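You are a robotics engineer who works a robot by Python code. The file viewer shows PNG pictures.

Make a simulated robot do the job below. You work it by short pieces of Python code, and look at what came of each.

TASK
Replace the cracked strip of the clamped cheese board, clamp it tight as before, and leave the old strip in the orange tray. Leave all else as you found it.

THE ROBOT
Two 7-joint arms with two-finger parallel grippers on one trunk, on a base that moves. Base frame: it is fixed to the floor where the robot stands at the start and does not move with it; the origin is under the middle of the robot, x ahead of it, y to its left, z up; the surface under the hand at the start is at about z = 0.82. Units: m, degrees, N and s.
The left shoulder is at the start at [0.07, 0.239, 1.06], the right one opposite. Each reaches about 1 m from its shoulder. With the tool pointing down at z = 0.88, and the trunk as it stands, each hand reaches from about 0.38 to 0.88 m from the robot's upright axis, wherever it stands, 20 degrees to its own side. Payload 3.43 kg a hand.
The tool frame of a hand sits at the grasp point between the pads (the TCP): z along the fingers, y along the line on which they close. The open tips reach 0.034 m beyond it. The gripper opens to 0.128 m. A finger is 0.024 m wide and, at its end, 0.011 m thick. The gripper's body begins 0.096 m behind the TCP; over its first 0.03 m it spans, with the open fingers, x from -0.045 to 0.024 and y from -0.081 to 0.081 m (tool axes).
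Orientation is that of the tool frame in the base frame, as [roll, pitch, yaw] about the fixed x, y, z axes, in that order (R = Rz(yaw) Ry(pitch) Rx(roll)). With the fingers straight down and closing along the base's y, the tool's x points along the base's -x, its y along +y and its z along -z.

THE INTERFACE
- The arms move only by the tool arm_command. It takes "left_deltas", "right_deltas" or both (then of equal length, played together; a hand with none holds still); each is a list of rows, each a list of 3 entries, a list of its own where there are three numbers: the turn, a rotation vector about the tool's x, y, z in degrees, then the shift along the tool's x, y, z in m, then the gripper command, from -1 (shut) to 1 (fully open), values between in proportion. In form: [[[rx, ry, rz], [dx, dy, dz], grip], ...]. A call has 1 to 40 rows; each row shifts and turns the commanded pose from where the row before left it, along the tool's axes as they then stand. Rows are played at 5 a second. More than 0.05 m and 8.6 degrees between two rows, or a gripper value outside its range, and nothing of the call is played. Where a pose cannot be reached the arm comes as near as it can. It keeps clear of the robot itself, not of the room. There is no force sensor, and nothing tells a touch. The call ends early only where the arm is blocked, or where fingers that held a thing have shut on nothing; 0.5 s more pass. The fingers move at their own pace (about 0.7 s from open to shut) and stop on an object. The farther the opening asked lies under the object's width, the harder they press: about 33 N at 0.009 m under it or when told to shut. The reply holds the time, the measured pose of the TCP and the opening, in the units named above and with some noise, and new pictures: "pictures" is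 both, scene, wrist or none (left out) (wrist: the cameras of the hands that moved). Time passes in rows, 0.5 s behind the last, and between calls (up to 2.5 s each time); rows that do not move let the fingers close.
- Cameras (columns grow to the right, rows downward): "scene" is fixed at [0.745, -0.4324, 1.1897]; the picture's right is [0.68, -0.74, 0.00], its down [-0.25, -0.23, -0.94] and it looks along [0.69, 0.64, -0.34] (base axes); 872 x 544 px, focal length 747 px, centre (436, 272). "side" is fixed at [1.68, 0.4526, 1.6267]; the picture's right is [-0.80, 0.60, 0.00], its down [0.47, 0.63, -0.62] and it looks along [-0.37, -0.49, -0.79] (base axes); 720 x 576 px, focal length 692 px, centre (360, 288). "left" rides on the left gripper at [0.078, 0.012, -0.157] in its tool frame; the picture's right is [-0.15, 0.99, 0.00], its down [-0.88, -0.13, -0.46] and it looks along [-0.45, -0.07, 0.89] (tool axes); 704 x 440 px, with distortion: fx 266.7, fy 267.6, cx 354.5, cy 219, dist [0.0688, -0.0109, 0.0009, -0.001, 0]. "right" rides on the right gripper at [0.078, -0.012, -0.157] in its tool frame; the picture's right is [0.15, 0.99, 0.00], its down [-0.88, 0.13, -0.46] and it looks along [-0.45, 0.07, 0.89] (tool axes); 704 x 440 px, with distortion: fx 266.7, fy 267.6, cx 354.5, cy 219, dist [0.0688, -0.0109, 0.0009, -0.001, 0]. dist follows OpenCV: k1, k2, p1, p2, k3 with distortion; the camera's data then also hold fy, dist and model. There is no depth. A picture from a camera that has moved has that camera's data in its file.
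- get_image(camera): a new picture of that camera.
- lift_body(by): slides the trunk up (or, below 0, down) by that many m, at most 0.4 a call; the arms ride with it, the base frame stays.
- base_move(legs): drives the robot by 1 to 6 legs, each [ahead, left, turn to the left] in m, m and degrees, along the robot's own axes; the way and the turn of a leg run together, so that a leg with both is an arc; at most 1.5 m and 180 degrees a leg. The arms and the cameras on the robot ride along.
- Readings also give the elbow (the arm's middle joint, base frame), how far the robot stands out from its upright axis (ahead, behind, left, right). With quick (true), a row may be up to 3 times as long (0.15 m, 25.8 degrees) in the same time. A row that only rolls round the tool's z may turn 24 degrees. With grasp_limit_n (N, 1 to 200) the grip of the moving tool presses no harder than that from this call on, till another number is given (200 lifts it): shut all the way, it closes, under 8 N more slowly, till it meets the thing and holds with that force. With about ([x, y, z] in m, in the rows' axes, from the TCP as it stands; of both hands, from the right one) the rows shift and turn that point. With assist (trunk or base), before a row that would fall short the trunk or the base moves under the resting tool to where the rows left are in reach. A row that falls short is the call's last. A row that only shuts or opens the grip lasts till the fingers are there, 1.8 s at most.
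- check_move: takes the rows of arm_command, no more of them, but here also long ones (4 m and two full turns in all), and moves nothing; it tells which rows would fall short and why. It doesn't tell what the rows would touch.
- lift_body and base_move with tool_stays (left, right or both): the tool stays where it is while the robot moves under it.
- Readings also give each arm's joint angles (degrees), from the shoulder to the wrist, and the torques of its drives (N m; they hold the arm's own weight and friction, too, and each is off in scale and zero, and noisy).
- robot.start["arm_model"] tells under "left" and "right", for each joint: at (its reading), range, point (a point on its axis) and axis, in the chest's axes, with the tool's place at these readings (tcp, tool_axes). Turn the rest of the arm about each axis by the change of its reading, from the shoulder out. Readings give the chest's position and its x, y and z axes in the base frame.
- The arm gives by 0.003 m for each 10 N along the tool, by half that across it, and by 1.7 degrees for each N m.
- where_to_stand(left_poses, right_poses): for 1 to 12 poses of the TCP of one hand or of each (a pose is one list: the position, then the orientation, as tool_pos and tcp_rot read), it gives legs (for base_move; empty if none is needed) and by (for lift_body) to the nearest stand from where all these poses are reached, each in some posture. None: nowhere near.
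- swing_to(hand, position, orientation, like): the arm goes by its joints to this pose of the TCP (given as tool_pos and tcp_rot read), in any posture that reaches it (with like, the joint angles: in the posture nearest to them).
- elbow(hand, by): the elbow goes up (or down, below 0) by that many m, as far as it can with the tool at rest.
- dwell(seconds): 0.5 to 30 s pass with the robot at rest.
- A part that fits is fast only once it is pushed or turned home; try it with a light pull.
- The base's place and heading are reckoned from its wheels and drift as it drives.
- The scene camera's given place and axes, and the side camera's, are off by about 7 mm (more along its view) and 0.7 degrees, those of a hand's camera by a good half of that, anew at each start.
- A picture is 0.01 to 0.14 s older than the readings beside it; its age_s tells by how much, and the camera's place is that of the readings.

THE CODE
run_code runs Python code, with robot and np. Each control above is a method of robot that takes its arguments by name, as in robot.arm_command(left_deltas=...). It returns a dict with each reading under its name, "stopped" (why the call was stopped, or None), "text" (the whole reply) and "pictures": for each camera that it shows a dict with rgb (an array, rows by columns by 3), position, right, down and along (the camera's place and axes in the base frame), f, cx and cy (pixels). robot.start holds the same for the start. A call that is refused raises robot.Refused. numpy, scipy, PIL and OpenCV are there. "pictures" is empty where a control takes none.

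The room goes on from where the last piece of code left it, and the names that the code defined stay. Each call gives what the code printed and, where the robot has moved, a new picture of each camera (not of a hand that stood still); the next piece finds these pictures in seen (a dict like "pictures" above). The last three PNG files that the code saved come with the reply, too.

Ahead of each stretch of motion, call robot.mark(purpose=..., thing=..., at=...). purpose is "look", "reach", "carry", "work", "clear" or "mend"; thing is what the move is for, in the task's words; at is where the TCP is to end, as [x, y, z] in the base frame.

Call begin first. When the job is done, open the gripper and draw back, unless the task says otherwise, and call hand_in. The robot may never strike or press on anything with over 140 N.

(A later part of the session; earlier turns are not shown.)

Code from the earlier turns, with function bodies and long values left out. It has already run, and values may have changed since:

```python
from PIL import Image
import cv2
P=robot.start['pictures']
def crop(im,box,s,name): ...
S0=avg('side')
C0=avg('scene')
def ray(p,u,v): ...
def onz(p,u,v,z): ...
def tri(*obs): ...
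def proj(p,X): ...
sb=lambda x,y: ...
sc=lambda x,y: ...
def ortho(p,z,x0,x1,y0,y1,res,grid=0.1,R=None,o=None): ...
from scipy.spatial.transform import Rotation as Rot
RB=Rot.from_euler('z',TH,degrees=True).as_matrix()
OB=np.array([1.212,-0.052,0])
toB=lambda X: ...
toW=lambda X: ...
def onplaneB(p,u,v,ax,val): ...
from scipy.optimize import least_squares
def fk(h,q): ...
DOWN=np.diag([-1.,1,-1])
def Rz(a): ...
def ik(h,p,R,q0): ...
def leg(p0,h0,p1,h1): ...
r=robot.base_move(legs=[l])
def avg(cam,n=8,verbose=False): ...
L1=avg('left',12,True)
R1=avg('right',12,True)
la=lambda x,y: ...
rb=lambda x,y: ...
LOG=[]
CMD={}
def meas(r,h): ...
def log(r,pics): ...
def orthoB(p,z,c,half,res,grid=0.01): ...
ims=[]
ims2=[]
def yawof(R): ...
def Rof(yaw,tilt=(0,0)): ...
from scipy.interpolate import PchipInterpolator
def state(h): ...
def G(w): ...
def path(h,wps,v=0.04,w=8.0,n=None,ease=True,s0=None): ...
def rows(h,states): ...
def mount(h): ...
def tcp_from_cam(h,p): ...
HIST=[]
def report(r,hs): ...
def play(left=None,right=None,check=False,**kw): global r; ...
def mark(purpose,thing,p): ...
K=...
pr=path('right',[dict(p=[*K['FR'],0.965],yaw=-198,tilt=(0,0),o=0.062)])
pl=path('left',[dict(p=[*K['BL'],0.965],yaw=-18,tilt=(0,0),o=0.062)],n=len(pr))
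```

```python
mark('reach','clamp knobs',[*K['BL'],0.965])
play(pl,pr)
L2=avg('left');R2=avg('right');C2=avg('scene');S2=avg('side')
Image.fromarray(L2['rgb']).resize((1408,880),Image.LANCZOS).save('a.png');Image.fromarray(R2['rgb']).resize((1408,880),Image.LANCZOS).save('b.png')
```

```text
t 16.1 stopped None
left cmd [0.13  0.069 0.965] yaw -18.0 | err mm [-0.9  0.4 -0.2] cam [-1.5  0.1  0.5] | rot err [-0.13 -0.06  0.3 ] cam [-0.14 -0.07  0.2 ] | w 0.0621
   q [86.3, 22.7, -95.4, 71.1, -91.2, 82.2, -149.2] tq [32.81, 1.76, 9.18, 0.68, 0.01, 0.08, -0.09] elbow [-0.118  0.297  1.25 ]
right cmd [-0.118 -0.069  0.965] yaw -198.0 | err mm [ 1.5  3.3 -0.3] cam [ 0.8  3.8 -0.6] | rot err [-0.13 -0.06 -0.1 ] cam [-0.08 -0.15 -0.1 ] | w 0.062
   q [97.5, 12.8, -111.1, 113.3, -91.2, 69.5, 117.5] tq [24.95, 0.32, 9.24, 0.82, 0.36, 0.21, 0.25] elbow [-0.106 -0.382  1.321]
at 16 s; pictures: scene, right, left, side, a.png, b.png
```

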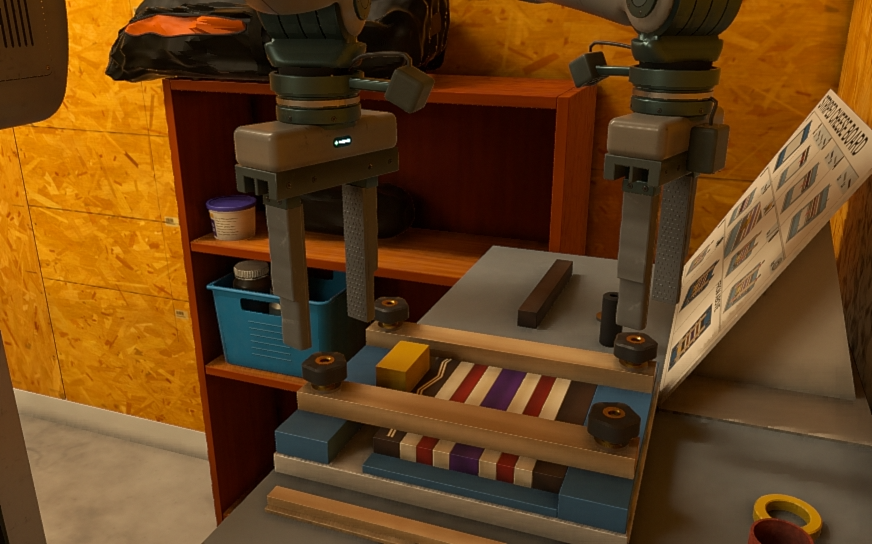

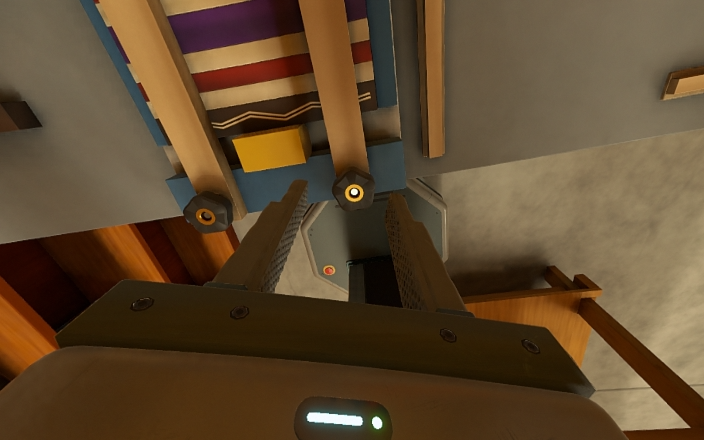

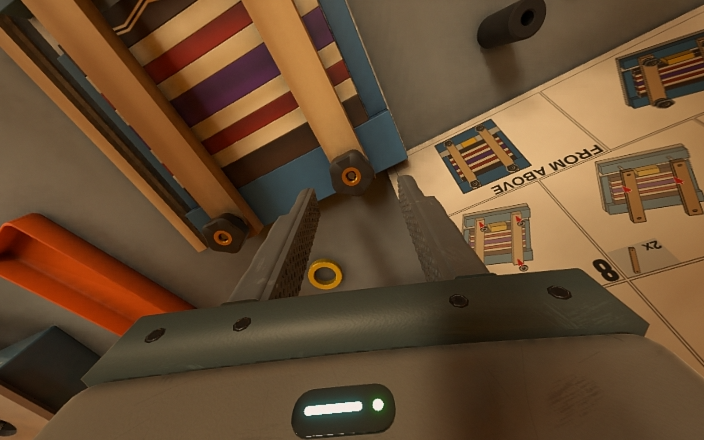

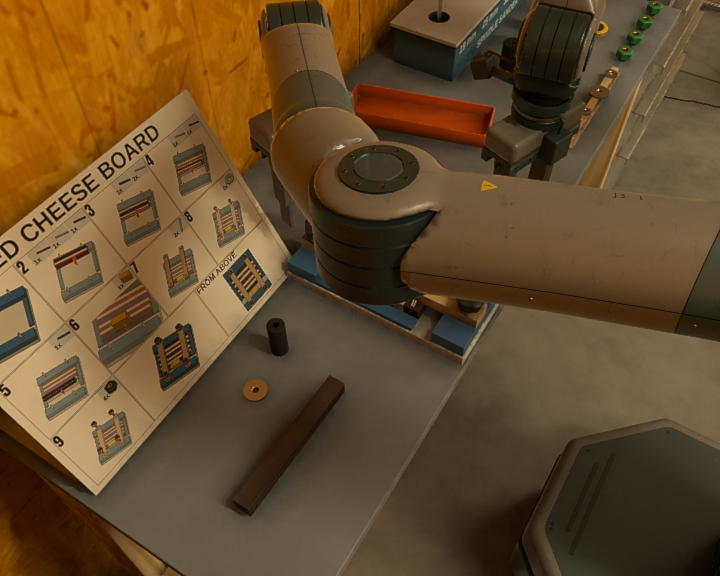

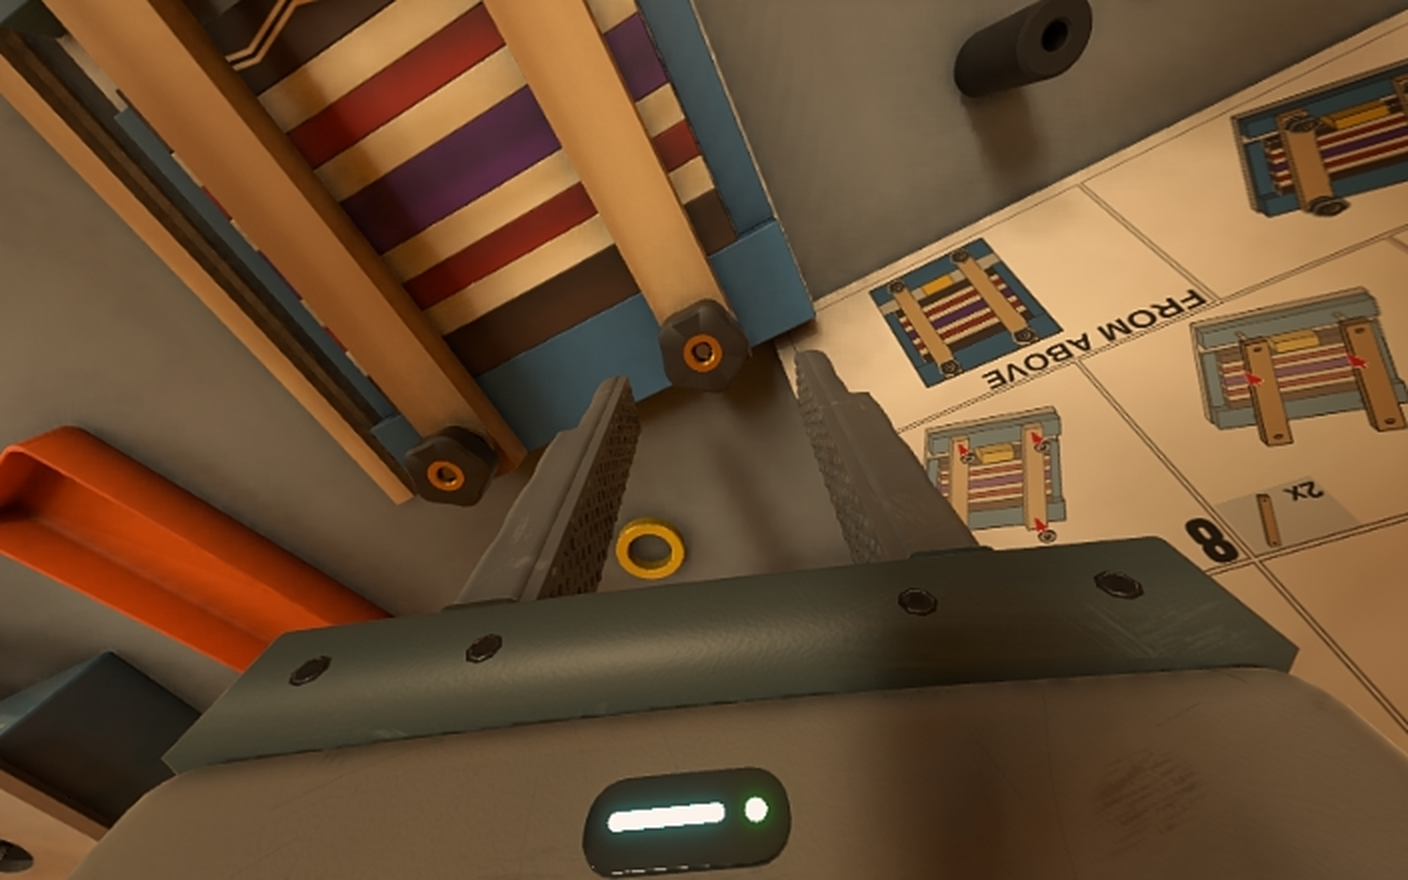

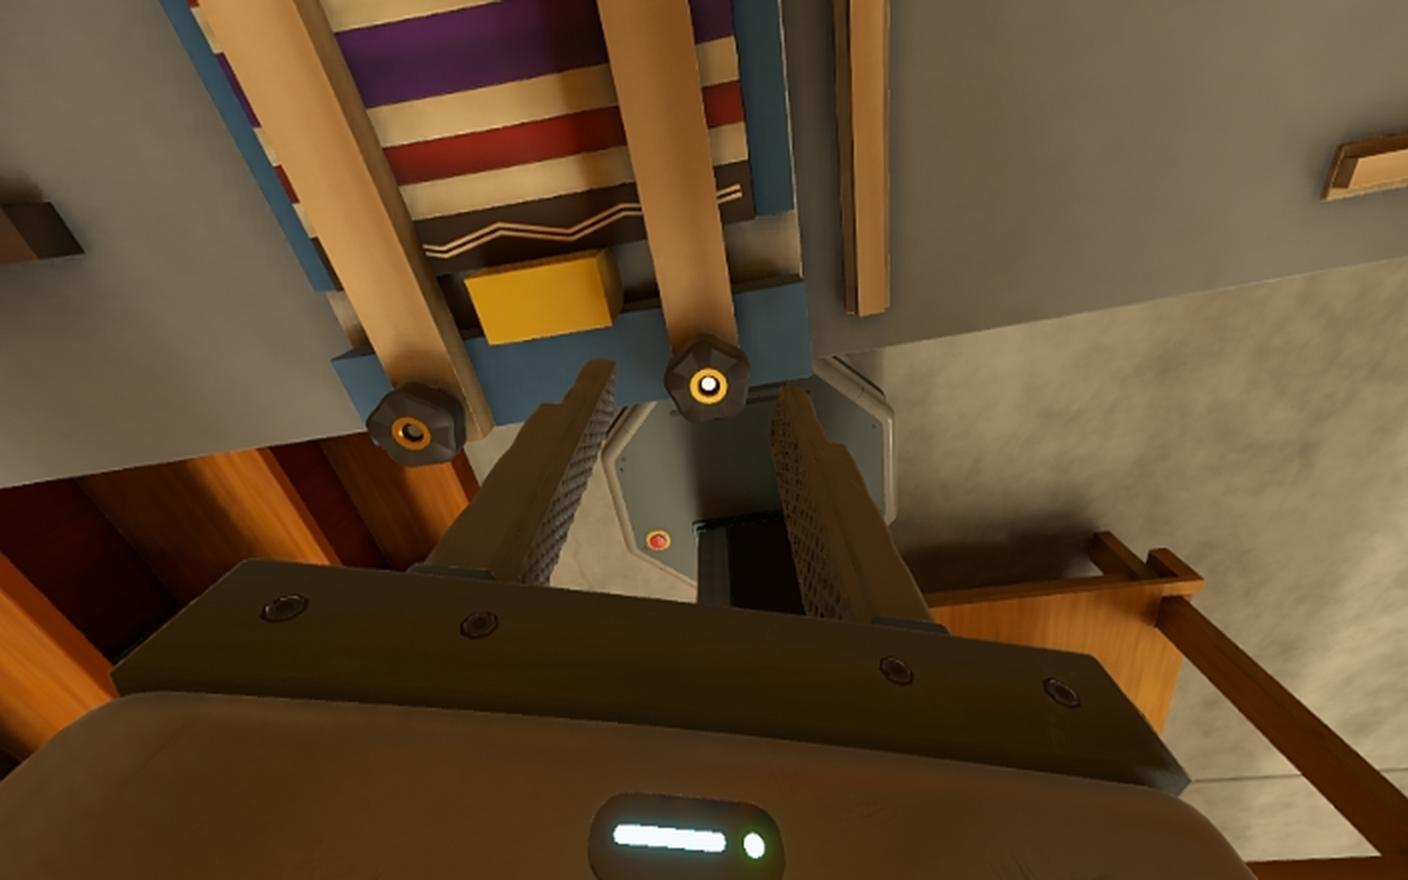

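```python
VIEWS={'S0':S0,'C0':C0,'L1':L1,'R1':R1,'L2':L2,'R2':R2}
h2=lambda x,y:(x/2,y/2)
par=dict(jx=0.006,jy=0.0,jz=0.828,jyaw=0.0,bx=0.146,by=0.124,tb=0.014,xb=0.094,xf=-0.094,fo=0.144,fy=0.122,fh=0.02,sh=0.02,sl=0.1,sw=0.024,xs0=-0.064,xs=-0.068,sy=0.101,sth=0.008,cy=0.068,cw=0.017,cl=0.143,ch=0.038,wx=-0.079,ww=0.016,wl=0.03,wh=0.044,kx=0.124,kh=0.064,kr=0.0088)
for c in ('left','right','scene','side'):
    for i in range(6): par[c+str(i)]=0.0
def corr(p,q=None):
    q=q or par; c=p['cam']; d=np.array([q[c+str(i)] for i in range(6)])
    Rc=np.stack([p['right'],p['down'],p['along']],1); o=dict(p)
    o['position']=p['position']+Rc@d[:3]; o['right'],o['down'],o['along']=(Rc@Rot.from_rotvec(d[3:]).as_matrix()).T
    return o
def J2B(X,q=None):
    q=q or par; return np.array(X)@Rz(np.degrees(q['jyaw'])).T+[q['jx'],q['jy'],q['jz']]
def B2J(X,q=None):
    q=q or par; return (np.array(X)-[q['jx'],q['jy'],q['jz']])@Rz(np.degrees(q['jyaw']))
PT=[('S0','kx,-cy,kh',sb(434,128)),('S0','kx,cy,kh',sb(212,377)),('S0','-kx,-cy,kh',sb(1096,404)),('S0','-kx,cy,kh',sb(905,696)),
('C0','kx,-cy,kh',sc(1165,456)),('C0','kx,cy,kh',sc(1233,220)),('C0','-kx,-cy,kh',sc(241,288)),('C0','-kx,cy,kh',sc(447,105)),
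('S0','wx+ww,-wl,wh',sb(869,454)),('S0','wx-ww,-wl,wh',sb(951,492)),('S0','wx-ww,wl,wh',sb(868,612)),('S0','wx+ww,wl,wh',sb(783,572)),
('C0','wx+ww,-wl,wh',sc(497,325)),('C0','wx-ww,-wl,wh',sc(403,309)),('C0','wx-ww,wl,wh',sc(484,226)),('C0','wx+ww,wl,wh',sc(574,239)),
('S0','-fo,fy,fh',sb(873,934)),('S0','xf,fy,fh',sb(727,867)),('S0','xb,fy,fh',sb(203,612)),('S0','fo,fy,fh',sb(80,552)),('S0','xf,fy,0',sb(725,902)),('S0','xs,fy,sth',sb(637,845)),('S0','xs0,sl,sh',sb(668,781)),('S0','-cl,cy+cw,ch',sb(932,810)),('S0','-cl,-cy+cw,ch',sb(1117,512)),('S0','-bx,by,-tb',sb(866,1008)),
('C0','-fo,-fy,fh',sc(80,516)),('C0','xf,-fy,fh',sc(247,549)),('C0','xf,-fy,0',sc(249,620)),('C0','xs,-fy,sth',sc(360,622)),('C0','xs,-sy,sth',sc(392,585)),('C0','xs0,-sl,sh',sc(396,532)),('C0','xs0+sw,-sl,sh',sc(480,549)),('C0','xb,-fy,fh',sc(989,718)),('C0','fo,-fy,fh',sc(1207,766)),('C0','fo,-fy,0',sc(1201,840)),('C0','-cl,-cy-cw,ch',sc(152,390)),('C0','cl,-cy-cw,ch',sc(1232,603)),('C0','-cl,cy-cw,ch',sc(371,190)),('C0','-bx,-by,-tb',sc(80,645)),
('L1','-kx,-cy,kh',la(163,179)),('L1','-kx,cy,kh',la(473,131)),('L1','kx,cy,kh',la(606,653)),('L1','wx-ww,-wl,wh',la(298,236)),('L1','wx+ww,wl,wh',la(441,290)),('L1','fo,fy,fh',la(709,646)),('L1','-fo,-fy,fh',la(87,142)),
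('R1','-kx,-cy,kh',rb(354,136)),('R1','-kx,cy,kh',rb(616,172)),('R1','kx,-cy,kh',rb(226,535)),('R1','wx+ww,wl,wh',rb(479,261)),('R1','fo,-fy,fh',rb(130,515)),
('L2','kx,cy,kh',h2(703,352)),('L2','kx,-cy,kh',h2(445,475)),('L2','fo,fy,fh',h2(815,318)),('L2','xb,-fy,fh',h2(372,429)),('L2','xs,-fy,sth',h2(114,116)),('L2','xb,fy,fh',h2(773,220)),
('R2','-kx,-cy,kh',h2(708,386)),('R2','-kx,cy,kh',h2(411,433)),('R2','wx+ww,wl,wh',h2(465,279)),('R2','wx-ww,wl,wh',h2(489,345)),('R2','wx-ww,-wl,wh',h2(612,325)),('R2','wx+ww,-wl,wh',h2(595,257)),('R2','xf,-fy,fh',h2(804,282)),('R2','xf,fy,fh',h2(332,360)),('R2','xs,-fy,sth',h2(793,211)),('R2','xs0,-sl,sh',h2(753,219)),('R2','xs,fy,sth',h2(314,292))]
FREE={'ring':[('L1',la(505,810)),('R1',rb(190,633)),('L2',h2(650,549)),('S0',sb(92,201)),('C0',(787,513))],'drum':[('L1',la(892,523)),('R1',rb(703,518)),('L2',h2(1055,36)),('S0',(276,322.5)),('C0',sc(1164,82))]}
for k,o in FREE.items():
    X=tri(*[(VIEWS[v],*uv) for v,uv in o[:3]])[0]
    for i in range(3): par[k+str(i)]=X[i]
def prior(q):
    o=[]
    for c,(a,b) in dict(left=(.003,.005),right=(.003,.005),scene=(.02,.02),side=(.02,.02)).items():
        o+=[q[c+str(i)]/(a if i<3 else b) for i in range(6)]
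    return np.array(o)
def res_pts(q):
    V={k:corr(p,q) for k,p in VIEWS.items()}; o=[]
    for v,e,uv in PT: o.append(proj(V[v],toW(J2B(eval(e,{},q),q)))[0]-uv)
    for k,ob in FREE.items():
        for v,uv in ob: o.append(proj(V[v],np.array([q[k+str(i)] for i in range(3)]))[0]-uv)
    return np.ravel(o)
def solve(fun,keys=None,loss='soft_l1'):
    keys=keys or list(par); x0=np.array([par[k] for k in keys])
    def f(x):
        q=dict(par); q.update(zip(keys,x)); return np.r_[fun(q),prior(q),(x-x0)/0.03]
    s=least_squares(f,x0,x_scale=0.001,loss=loss,max_nfev=40); par.update(zip(keys,s.x))
    sd=np.sqrt(np.diag(np.linalg.inv(s.jac.T@s.jac))); return dict(zip(keys,sd))
def show(sd): print(', '.join('%s %.1f±%.1f'%(k,par[k]*1e3,sd[k]*1e3) for k in sd))
sd=solve(lambda q:res_pts(q)/0.4); show(sd); print(res_pts(par).std(),np.abs(res_pts(par)).max())
def bright(im,g=0.6): return (255*(im/255.)**g).astype(np.uint8)
def crops(lst,name,s=8,g=0.6):
    ims=[np.array(Image.fromarray(bright(p['rgb'],g)).crop(b).resize(((b[2]-b[0])*s,(b[3]-b[1])*s),Image.BICUBIC)) for p,b in lst]
    Image.fromarray(np.vstack(ims)).save(name)
crops([(L2,(270,145,450,225)),(R2,(270,160,450,240))],'a.png')
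crops([(L1,(240,155,480,235)),(R1,(230,160,470,240))],'b.png',6)
crops([(C2,(260,280,440,360)),(C2,(560,270,740,350))],'c.png')
```

```text
jx -0.9±1.0, jy -0.7±1.0, jz 838.3±2.8, jyaw 1.5±3.2, bx 145.0±0.7, by 120.0±0.9, tb 19.3±0.8, xb 93.7±0.4, xf -94.2±0.4, fo 142.0±0.5, fy 118.9±0.5, fh 19.7±0.3, sh 20.8±0.5, sl 98.7±0.5, sw 23.1±0.4, xs0 -62.4±0.4, xs -63.2±0.3, sy 101.4±1.0, sth 6.9±0.4, cy 68.0±0.3, cw 15.3±0.7, cl 141.0±0.5, ch 38.4±0.6, wx -78.2±0.3, ww 14.6±0.2, wl 28.8±0.2, wh 44.6±0.4, kx 121.6±0.4, kh 64.5±0.4, kr 8.8±30.0, left0 -1.3±1.5, left1 -0.8±1.7, left2 1.2±2.4, left3 2.5±1.5, left4 -8.0±1.7, left5 -0.1±3.1, right0 4.3±1.5, right1 -2.3±1.7, right2 -2.9±2.4, right3 1.4±2.9, right4 2.4±3.0, right5 -1.7±3.2, scene0 -11.7±2.1, scene1 -5.1±2.9, scene2 6.6±2.1, scene3 -4.1±2.1, scene4 6.5±3.4, scene5 3.4±1.6, side0 -4.0±4.4, side1 -4.6±4.5, side2 7.5±3.6, side3 1.0±4.1, side4 -1.9±4.1, side5 2.5±3.3, ring0 1265.9±1.5, ring1 -300.8±1.5, ring2 827.7±2.9, drum0 1452.8±1.6, drum1 -43.5±1.6, drum2 879.5±2.9
0.42908202818568264 2.1933713937123684
at 16 s; pictures: a.png, b.png, c.png
```

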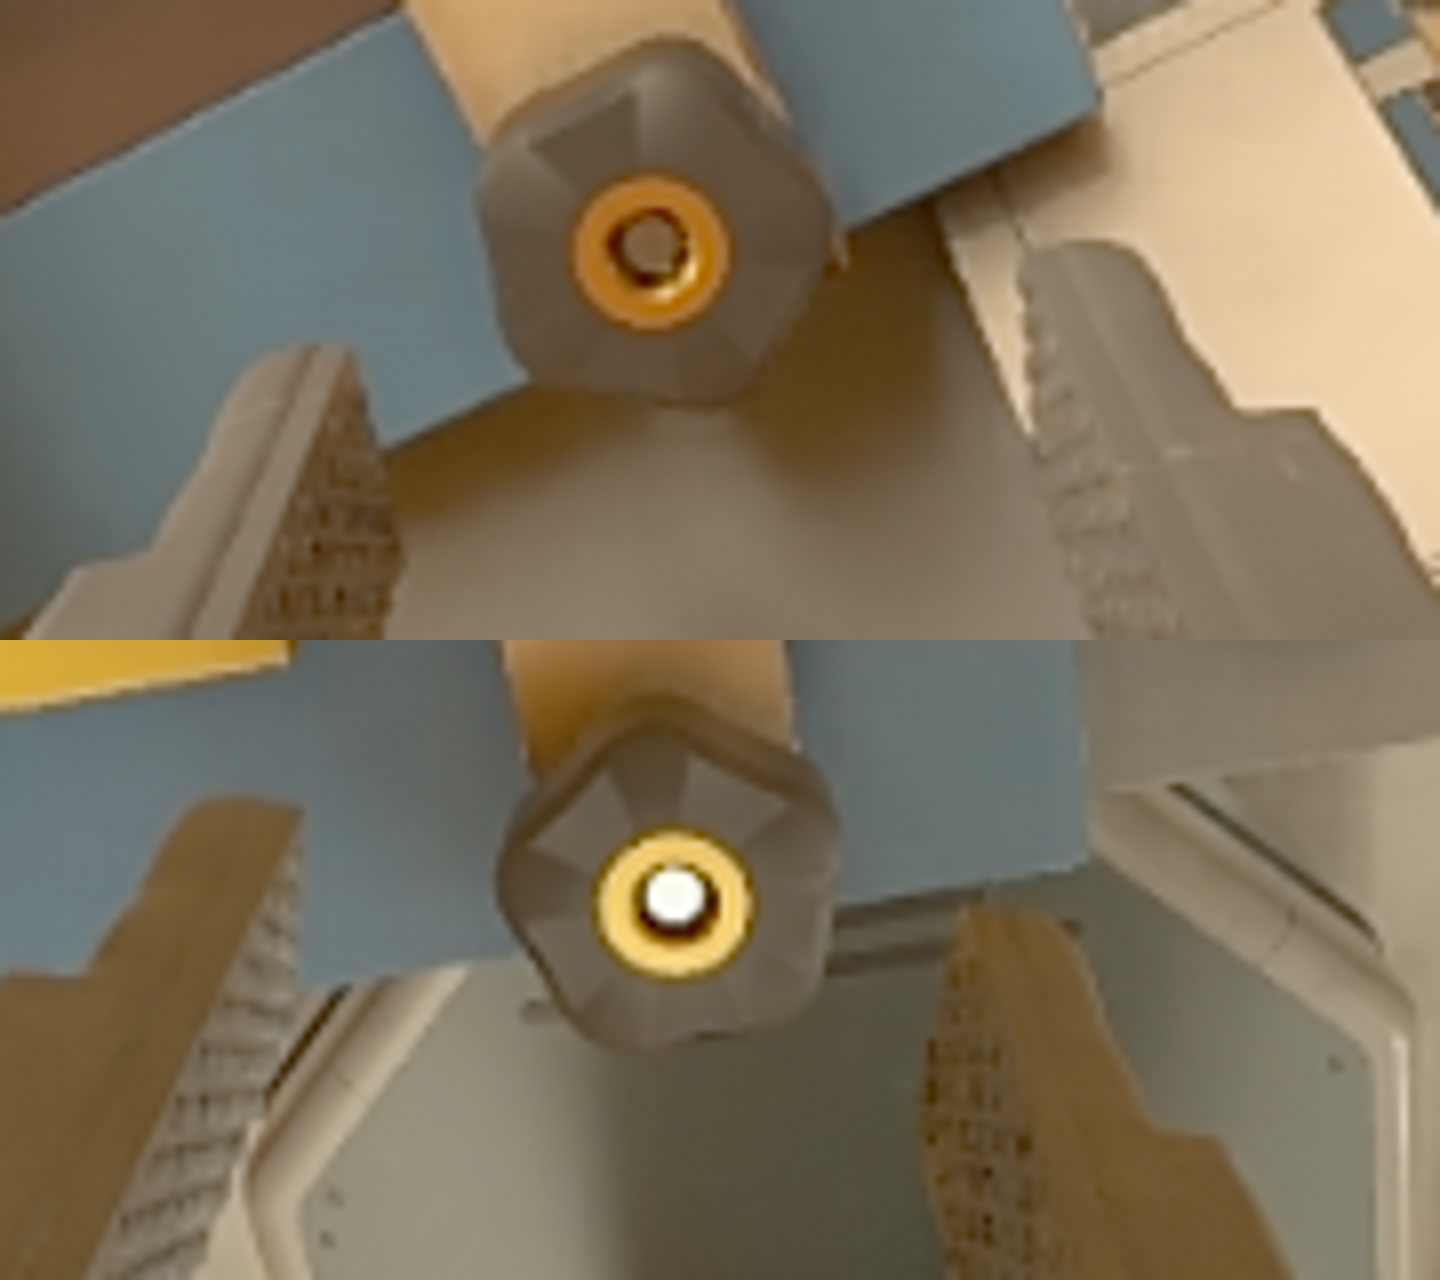

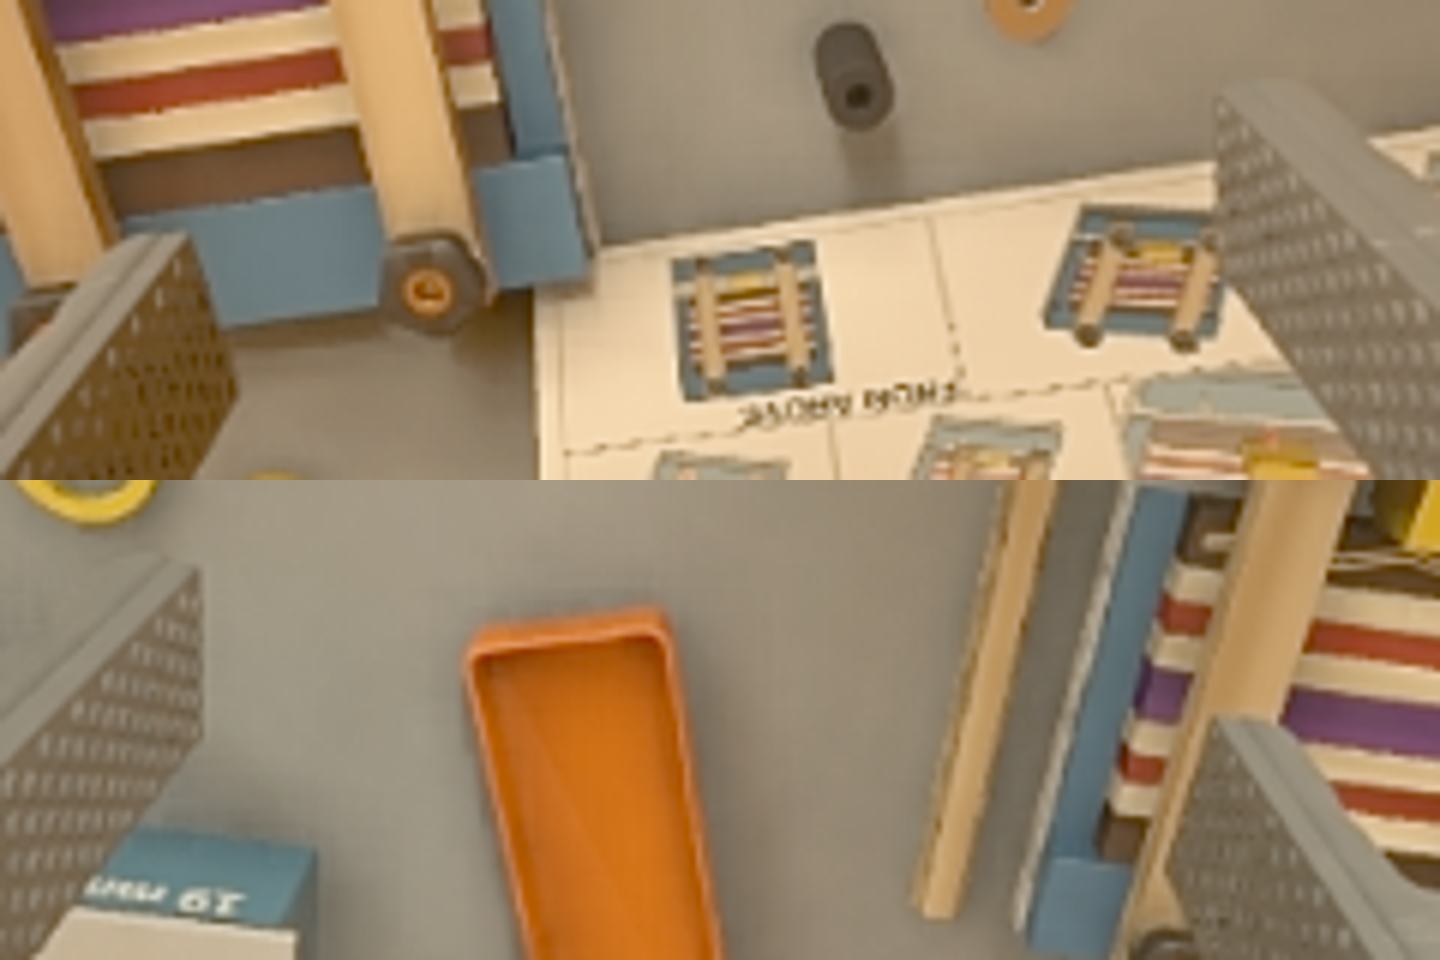

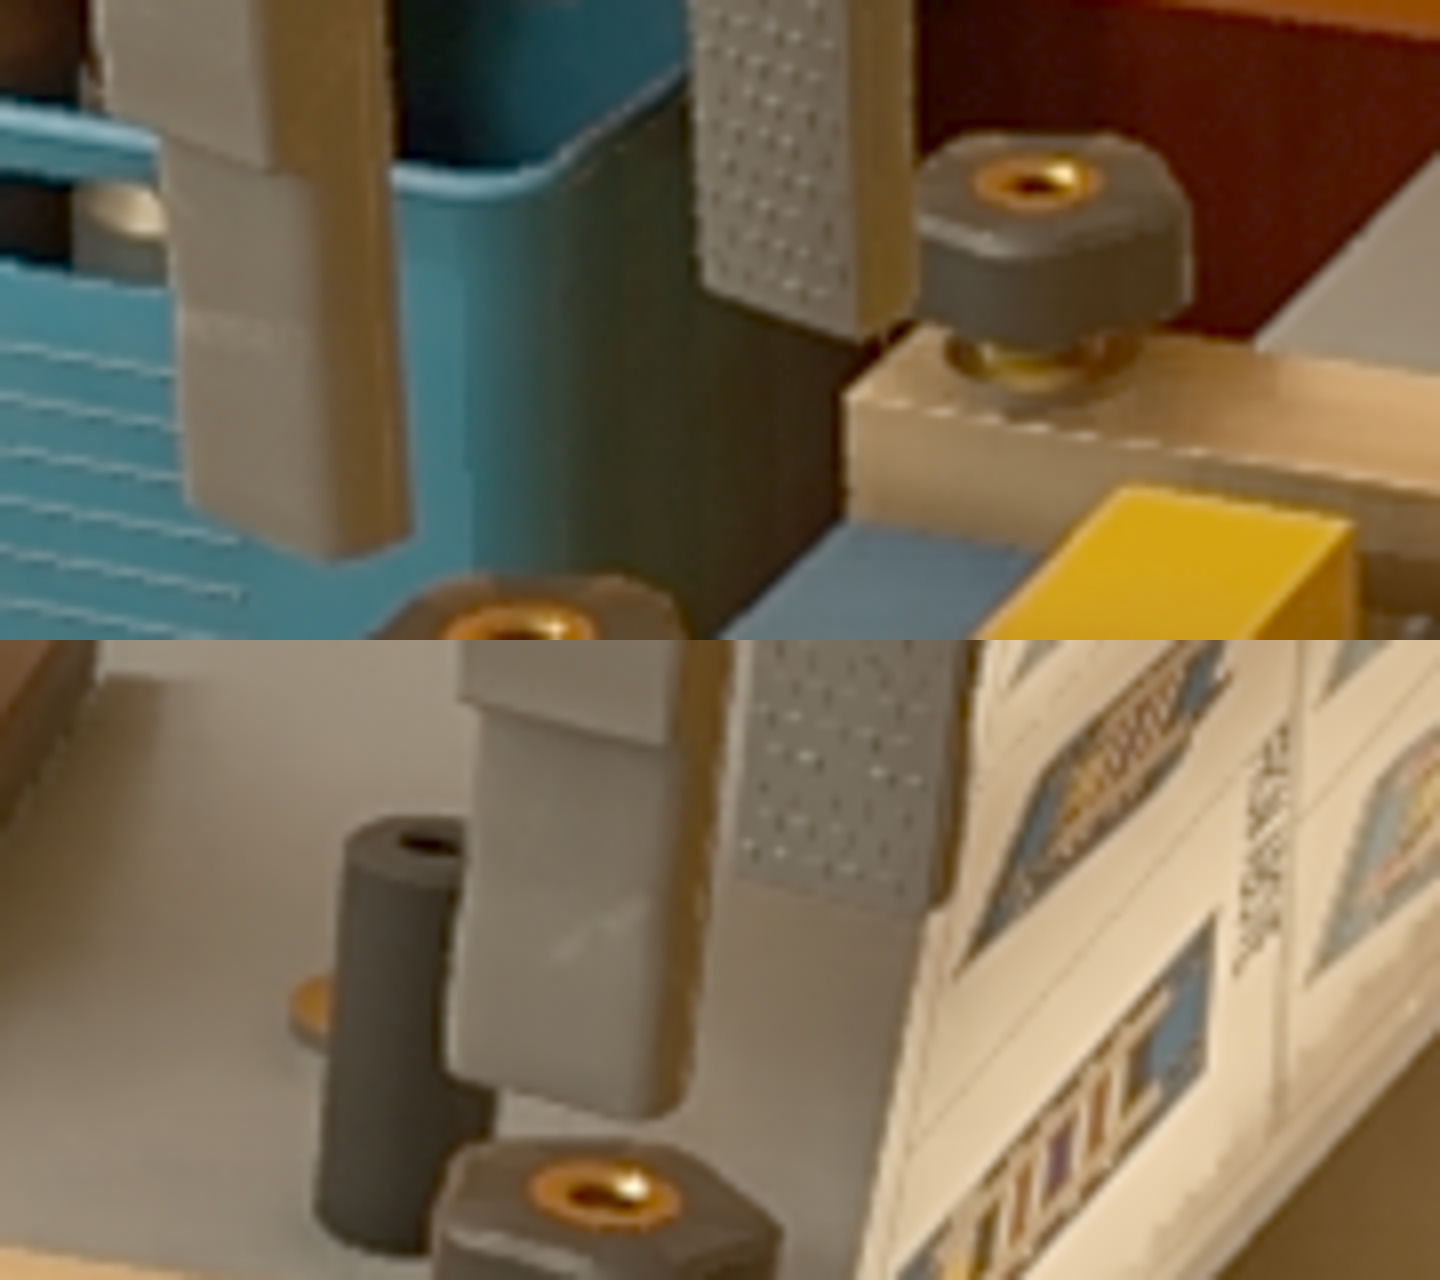

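```python
for l in LOG: print(l[0],l[1],l[2][:,2],l[2][:,0])
NOM={'left':np.array([0.078,0.012,-0.157]),'right':np.array([0.078,-0.012,-0.157])}
def mount(h):
    L_=[l for l in LOG if l[0]==h]
    return (np.sum([l[1] for l in L_],0)+8*NOM[h])/(len(L_)+8),Rot.from_matrix(np.array([l[2] for l in L_])).mean().as_matrix()
VIEWS['C2']=C2
cp=lambda ox,oy,s:(lambda x,y:(ox+x/s,oy+y/s))
a,b,c,d,e,f=cp(270,145,8),cp(270,160,8),cp(240,155,6),cp(230,160,6),cp(260,280,8),cp(560,270,8)
FT=[('L2','L2',1,-.031,a(350,345)),('L2','L2',-1,-.031,a(405,548)),('L2','L2',1,.031,a(1018,250)),
('R2','R2',1,-.031,b(303,165)),('R2','R2',1,.031,b(958,265)),('R2','R2',-1,.031,b(918,445)),
('L1','L1',1,-.064,c(187,232)),('L1','L1',-1,-.064,c(240,388)),('L1','L1',1,.064,c(1213,95)),('L1','L1',-1,.064,c(1215,245)),
('R1','R1',1,-.064,d(200,88)),('R1','R1',-1,-.064,d(204,255)),('R1','R1',1,.064,d(1217,235)),('R1','R1',-1,.064,d(1166,392)),
('C2','R2',-1,-.031,e(705,290)),('C2','R2',1,-.031,e(857,342)),('C2','R2',1,.031,e(412,540)),
('C2','L2',1,.031,f(732,235)),('C2','L2',-1,.031,f(925,278)),('C2','L2',-1,-.031,f(690,460))]
par['fw']=0.012
def res_ft(q):
    o=[]
    for v,hv,sx,y,uv in FT:
        p,R=TC[hv]; o.append(proj(corr(VIEWS[v],q),toW(p+R@[sx*q['fw'],y,0.034]))[0]-uv)
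    return np.ravel(o)
def updTC():
    global TC; TC={k:tcp_from_cam(p['cam'],p) for k,p in VIEWS.items() if p['cam'] in NOM}
updTC()
sd=solve(lambda q:np.r_[res_pts(q)/0.4,res_ft(q)/0.7]); show(sd); print(res_pts(par).std(),res_ft(par).reshape(-1,2).round(1).tolist())
```

```text
left [ 0.0761  0.0124 -0.1576] [-0.452  -0.0654  0.8896] [-0.1462  0.9893 -0.0016]
right [ 0.0787 -0.0125 -0.1565] [-0.4529  0.0677  0.889 ] [ 0.1468  0.9891 -0.0005]
left [ 0.0763  0.0127 -0.1573] [-0.4503 -0.0671  0.8903] [-0.1445  0.9895  0.0015]
right [ 0.0769 -0.0117 -0.1568] [-0.4491  0.0694  0.8908] [ 0.1452  0.9894 -0.0039]
left [ 0.0769  0.0121 -0.1585] [-0.4511 -0.0678  0.8899] [-0.148   0.989   0.0004]
right [ 0.0764 -0.0122 -0.1563] [-0.4495  0.0669  0.8908] [ 0.146   0.9892 -0.0006]
jx -0.5±0.2, jy -1.3±0.3, jz 839.8±0.5, jyaw 2.7±1.6, bx 145.2±0.5, by 120.0±0.8, tb 19.4±0.8, xb 93.8±0.3, xf -94.4±0.3, fo 142.1±0.3, fy 118.8±0.2, fh 19.7±0.4, sh 20.7±0.5, sl 98.5±0.4, sw 23.2±0.4, xs0 -62.7±0.3, xs -63.3±0.3, sy 101.4±0.9, sth 6.9±0.5, cy 68.0±0.2, cw 15.4±0.6, cl 141.1±0.3, ch 38.7±0.6, wx -78.4±0.2, ww 14.6±0.1, wl 28.7±0.2, wh 44.8±0.4, kx 121.7±0.2, kh 64.6±0.4, kr 8.8±30.0, left0 -1.0±0.4, left1 0.8±0.4, left2 0.3±0.5, left3 3.8±1.4, left4 -9.3±1.3, left5 -1.1±1.7, right0 5.1±0.5, right1 -2.6±0.5, right2 -3.6±0.6, right3 -0.6±1.6, right4 1.0±1.2, right5 -2.8±1.7, scene0 -11.2±1.6, scene1 -6.1±1.4, scene2 4.6±1.0, scene3 -3.4±2.0, scene4 5.6±2.4, scene5 1.9±1.2, side0 -2.1±3.8, side1 -6.5±4.0, side2 5.9±1.9, side3 0.5±4.0, side4 -3.7±3.8, side5 1.8±2.4, ring0 1265.9±0.6, ring1 -301.4±0.5, ring2 829.5±0.6, drum0 1452.2±0.6, drum1 -44.1±0.5, drum2 881.7±0.9, fw 11.2±0.2
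0.43253762510892335 [[1.2, 0.2], [0.4, 1.1], [-0.6, 0.5], [1.5, 0.9], [-0.1, -0.2], [-0.8, 2.8], [1.4, 0.5], [0.6, 0.3], [-0.0, -0.7], [-0.4, 2.5], [1.3, 0.3], [0.8, -0.2], [-1.5, -0.4], [-0.7, -1.5], [-0.7, 0.4], [-1.4, 0.3], [0.5, -0.1], [-0.2, -0.6], [-1.1, -0.3], [-0.1, -1.3]]
at 16 s; pictures: none, as the robot has not moved
```

```python
from scipy.ndimage import map_coordinates
par.update(cb=0.0205,sl2=0.0985,cy2=par['cy'])
BOX={'base':'-bx,bx,-by,by,-tb,0','fb':'xb,fo,-fy,fy,0,fh','ff':'-fo,xf,-fy,fy,0,fh','strips':'xs0+sw,xb,-sl,sl2,0,sh','old':'xs0,xs0+sw,-sl,sl2,0,sh','s1':'xs,xb,sy,fy,0,sth','s2':'xs,xb,-fy,-sy,0,sth',
'c1':'-cl,cl,cy2-cw,cy2+cw,cb,ch','c2':'-cl,cl,-cy2-cw,-cy2+cw,cb,ch','wedge':'wx-ww,wx+ww,-wl,wl,0.002,wh'}
OCC=['%s-.021,%s+.021,%s-.021,%s+.021,kh-.022,kh'%(a,a,b,b) for a in('kx','-kx') for b in('cy','-cy')]
import itertools
def boxpts(b,U): b=np.array(b).reshape(3,2); return b[:,0]+U*(b[:,1]-b[:,0])
def occluded(X,o,boxes):
    d=o-X; d/=np.linalg.norm(d,axis=1)[:,None]; X=X+d*0.0015; m=np.zeros(len(X),bool)
    for b in boxes:
        b=np.array(b).reshape(3,2); t0=(b[:,0]+1e-4-X)/d; t1=(b[:,1]-1e-4-X)/d
        lo=np.minimum(t0,t1).max(1); hi=np.maximum(t0,t1).min(1); m|=(hi>np.maximum(lo,0))
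    return m
def find_edges(p,uv,tn,rng=1.5,thr=7):
    n=np.stack([-tn[:,1],tn[:,0]],1); ss=np.arange(-rng-1,rng+1.01,0.25); im=(255*(p['rgb']/255.)**1.0).astype(float)
    prof=0
    for k in (-1.5,-.5,.5,1.5):
        Q=uv[:,None]+n[:,None]*ss[None,:,None]+k*tn[:,None]-0.5
        prof=prof+np.stack([map_coordinates(im[...,c],[Q[...,1],Q[...,0]],order=1,mode='nearest') for c in range(3)],-1)/4
    lum=prof@[.3,.59,.11]
    g=np.abs(lum[:,4:]-lum[:,:-4]); s2=ss[2:-2]; i=g.argmax(1); ok=(i>1)&(i<len(s2)-2)&(g.max(1)>thr)
    w=np.clip(g-0.6*g.max(1)[:,None],0,None)*(np.abs(s2[None]-s2[i][:,None])<1.1); s=(w*s2).sum(1)/(w.sum(1)+1e-9)
    return uv+n*s[:,None],n,ok
def collect(views,boxes=None,rng=1.5):
    E=[]; bs={k:eval(e,{},par) for k,e in BOX.items()}; allb=list(bs.values())+[eval(e,{},par) for e in OCC]
    for v in views:
        p=corr(VIEWS[v]); o=B2J(toB(p['position'])); H,W=p['rgb'].shape[:2]
        for k in (boxes or BOX):
            b=np.array(bs[k]).reshape(3,2); U=[];T=[]
            for ax in range(3):
                n=max(2,int((b[ax,1]-b[ax,0])/0.004))
                for c in itertools.product((0,1),(0,1)):
                    u=np.zeros((n,3)); u[:,ax]=(np.arange(n)+.5)/n; u[:,[i for i in range(3) if i!=ax]]=c
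                    if k=='wedge' and not (ax!=2 and c[1]==1): continue
                    if k=='base' and not (ax!=2 and c[1]==0): continue
                    if k=='fb' and ax==1 and c[0]==0: continue
                    U.append(u);T.append(np.tile(np.eye(3)[ax],(n,1)))
            U=np.vstack(U);T=np.vstack(T);X=boxpts(b,U); uv=proj(p,toW(J2B(X))); tn=proj(p,toW(J2B(X+T*1e-3)))-uv; tn/=np.linalg.norm(tn,axis=1)[:,None]
            m=~occluded(X,o,allb)&(uv[:,0]>4)&(uv[:,0]<W-4)&(uv[:,1]>4)&(uv[:,1]<H-4)
            if not m.any(): continue
            q,n,ok=find_edges(p,uv[m],tn[m],rng)
            if ok.any(): E.append((v,k,U[m][ok],q[ok],n[ok]))
    return E
def res_e(q):
    V={k:corr(p,q) for k,p in VIEWS.items()}
    return np.concatenate([((proj(V[v],toW(J2B(boxpts(eval(BOX[k],{},q),U),q)))-uv)*n).sum(1) for v,k,U,uv,n in EDG])
for it in range(2):
    EDG=collect(['S0','C0','L1','R1','L2','R2'])
    sd=solve(lambda q:np.r_[res_pts(q)/0.5,res_ft(q)/0.7,res_e(q)/0.5],loss='cauchy')
show(sd); print(len(res_e(par)),res_e(par).std())
def orthoJ(p,z,x0,x1,y0,y1,res,grid=0.01,g=0.7):
    p=corr(p); p['rgb']=bright(p['rgb'],g)
    return ortho(p,z,x0,x1-1e-9,y0+1e-9,y1,res,grid,RB@Rz(np.degrees(par['jyaw'])),toW(J2B([0,0,0])))
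def KJ(k): return np.array([par['kx']*(1 if k[0]=='B' else -1),par['cy']*(1 if k[1]=='L' else -1),par['kh']])
def knobview(p,k,dz=-0.003):
    c=KJ(k); im=orthoJ(p,c[2]+dz,c[0]-.03,c[0]+.03,c[1]-.03,c[1]+.03,0.00015,0,.55)
    for rr in (.008,.016,.019): cv2.circle(im,(200,200),int(rr/.00015),(0,255,255),1)
    for a in range(0,360,72): cv2.line(im,(200,200),(int(200+150*np.cos(np.radians(a))),int(200-150*np.sin(np.radians(a)))),(0,255,0),1)
    cv2.putText(im,k,(5,20),0,.7,(255,255,255),2)
    return im
Image.fromarray(np.vstack([np.hstack([knobview(L2,'BL'),knobview(L2,'BR'),knobview(R2,'FL'),knobview(R2,'FR')]),np.hstack([knobview(S0,k) for k in('BL','BR','FL','FR')])])).save('a.png')
crops([(C0,(265,340,445,480))],'b.png');crops([(C0,(490,395,670,535))],'c.png')
```

```text
jx -0.7±0.2, jy -1.9±0.2, jz 839.8±0.5, jyaw 5.1±1.1, bx 144.7±0.1, by 116.5±0.2, tb 21.8±0.2, xb 93.9±0.1, xf -93.8±0.1, fo 142.6±0.1, fy 119.9±0.1, fh 20.9±0.1, sh 20.8±0.1, sl 99.8±0.1, sw 23.9±0.1, xs0 -62.9±0.1, xs -63.4±0.1, sy 100.8±0.1, sth 7.0±0.1, cy 68.0±0.3, cw 16.0±0.0, cl 141.9±0.1, ch 38.9±0.1, wx -78.4±0.1, ww 14.9±0.1, wl 28.9±0.1, wh 45.1±0.1, kx 121.6±0.2, kh 65.1±0.3, kr 8.8±30.0, left0 -1.4±0.3, left1 1.0±0.4, left2 -0.0±0.4, left3 5.3±0.3, left4 -9.0±0.3, left5 -2.1±1.1, right0 6.8±0.3, right1 -3.2±0.4, right2 -4.4±0.4, right3 -2.5±0.9, right4 -1.5±0.6, right5 -5.1±1.1, scene0 -9.6±0.8, scene1 -8.6±0.5, scene2 3.3±0.5, scene3 -6.8±0.5, scene4 2.8±1.3, scene5 1.8±0.5, side0 -0.6±1.5, side1 -13.2±1.4, side2 1.8±0.9, side3 -5.5±1.3, side4 -5.2±1.5, side5 0.3±1.1, ring0 1266.1±0.8, ring1 -301.9±0.6, ring2 829.9±0.7, drum0 1452.5±0.6, drum1 -43.5±0.5, drum2 880.8±0.9, fw 11.4±0.3, cb 21.6±0.1, sl2 99.8±0.1, cy2 67.9±0.0
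4575 0.4827817753909242
at 16 s; pictures: a.png, b.png, c.png
```

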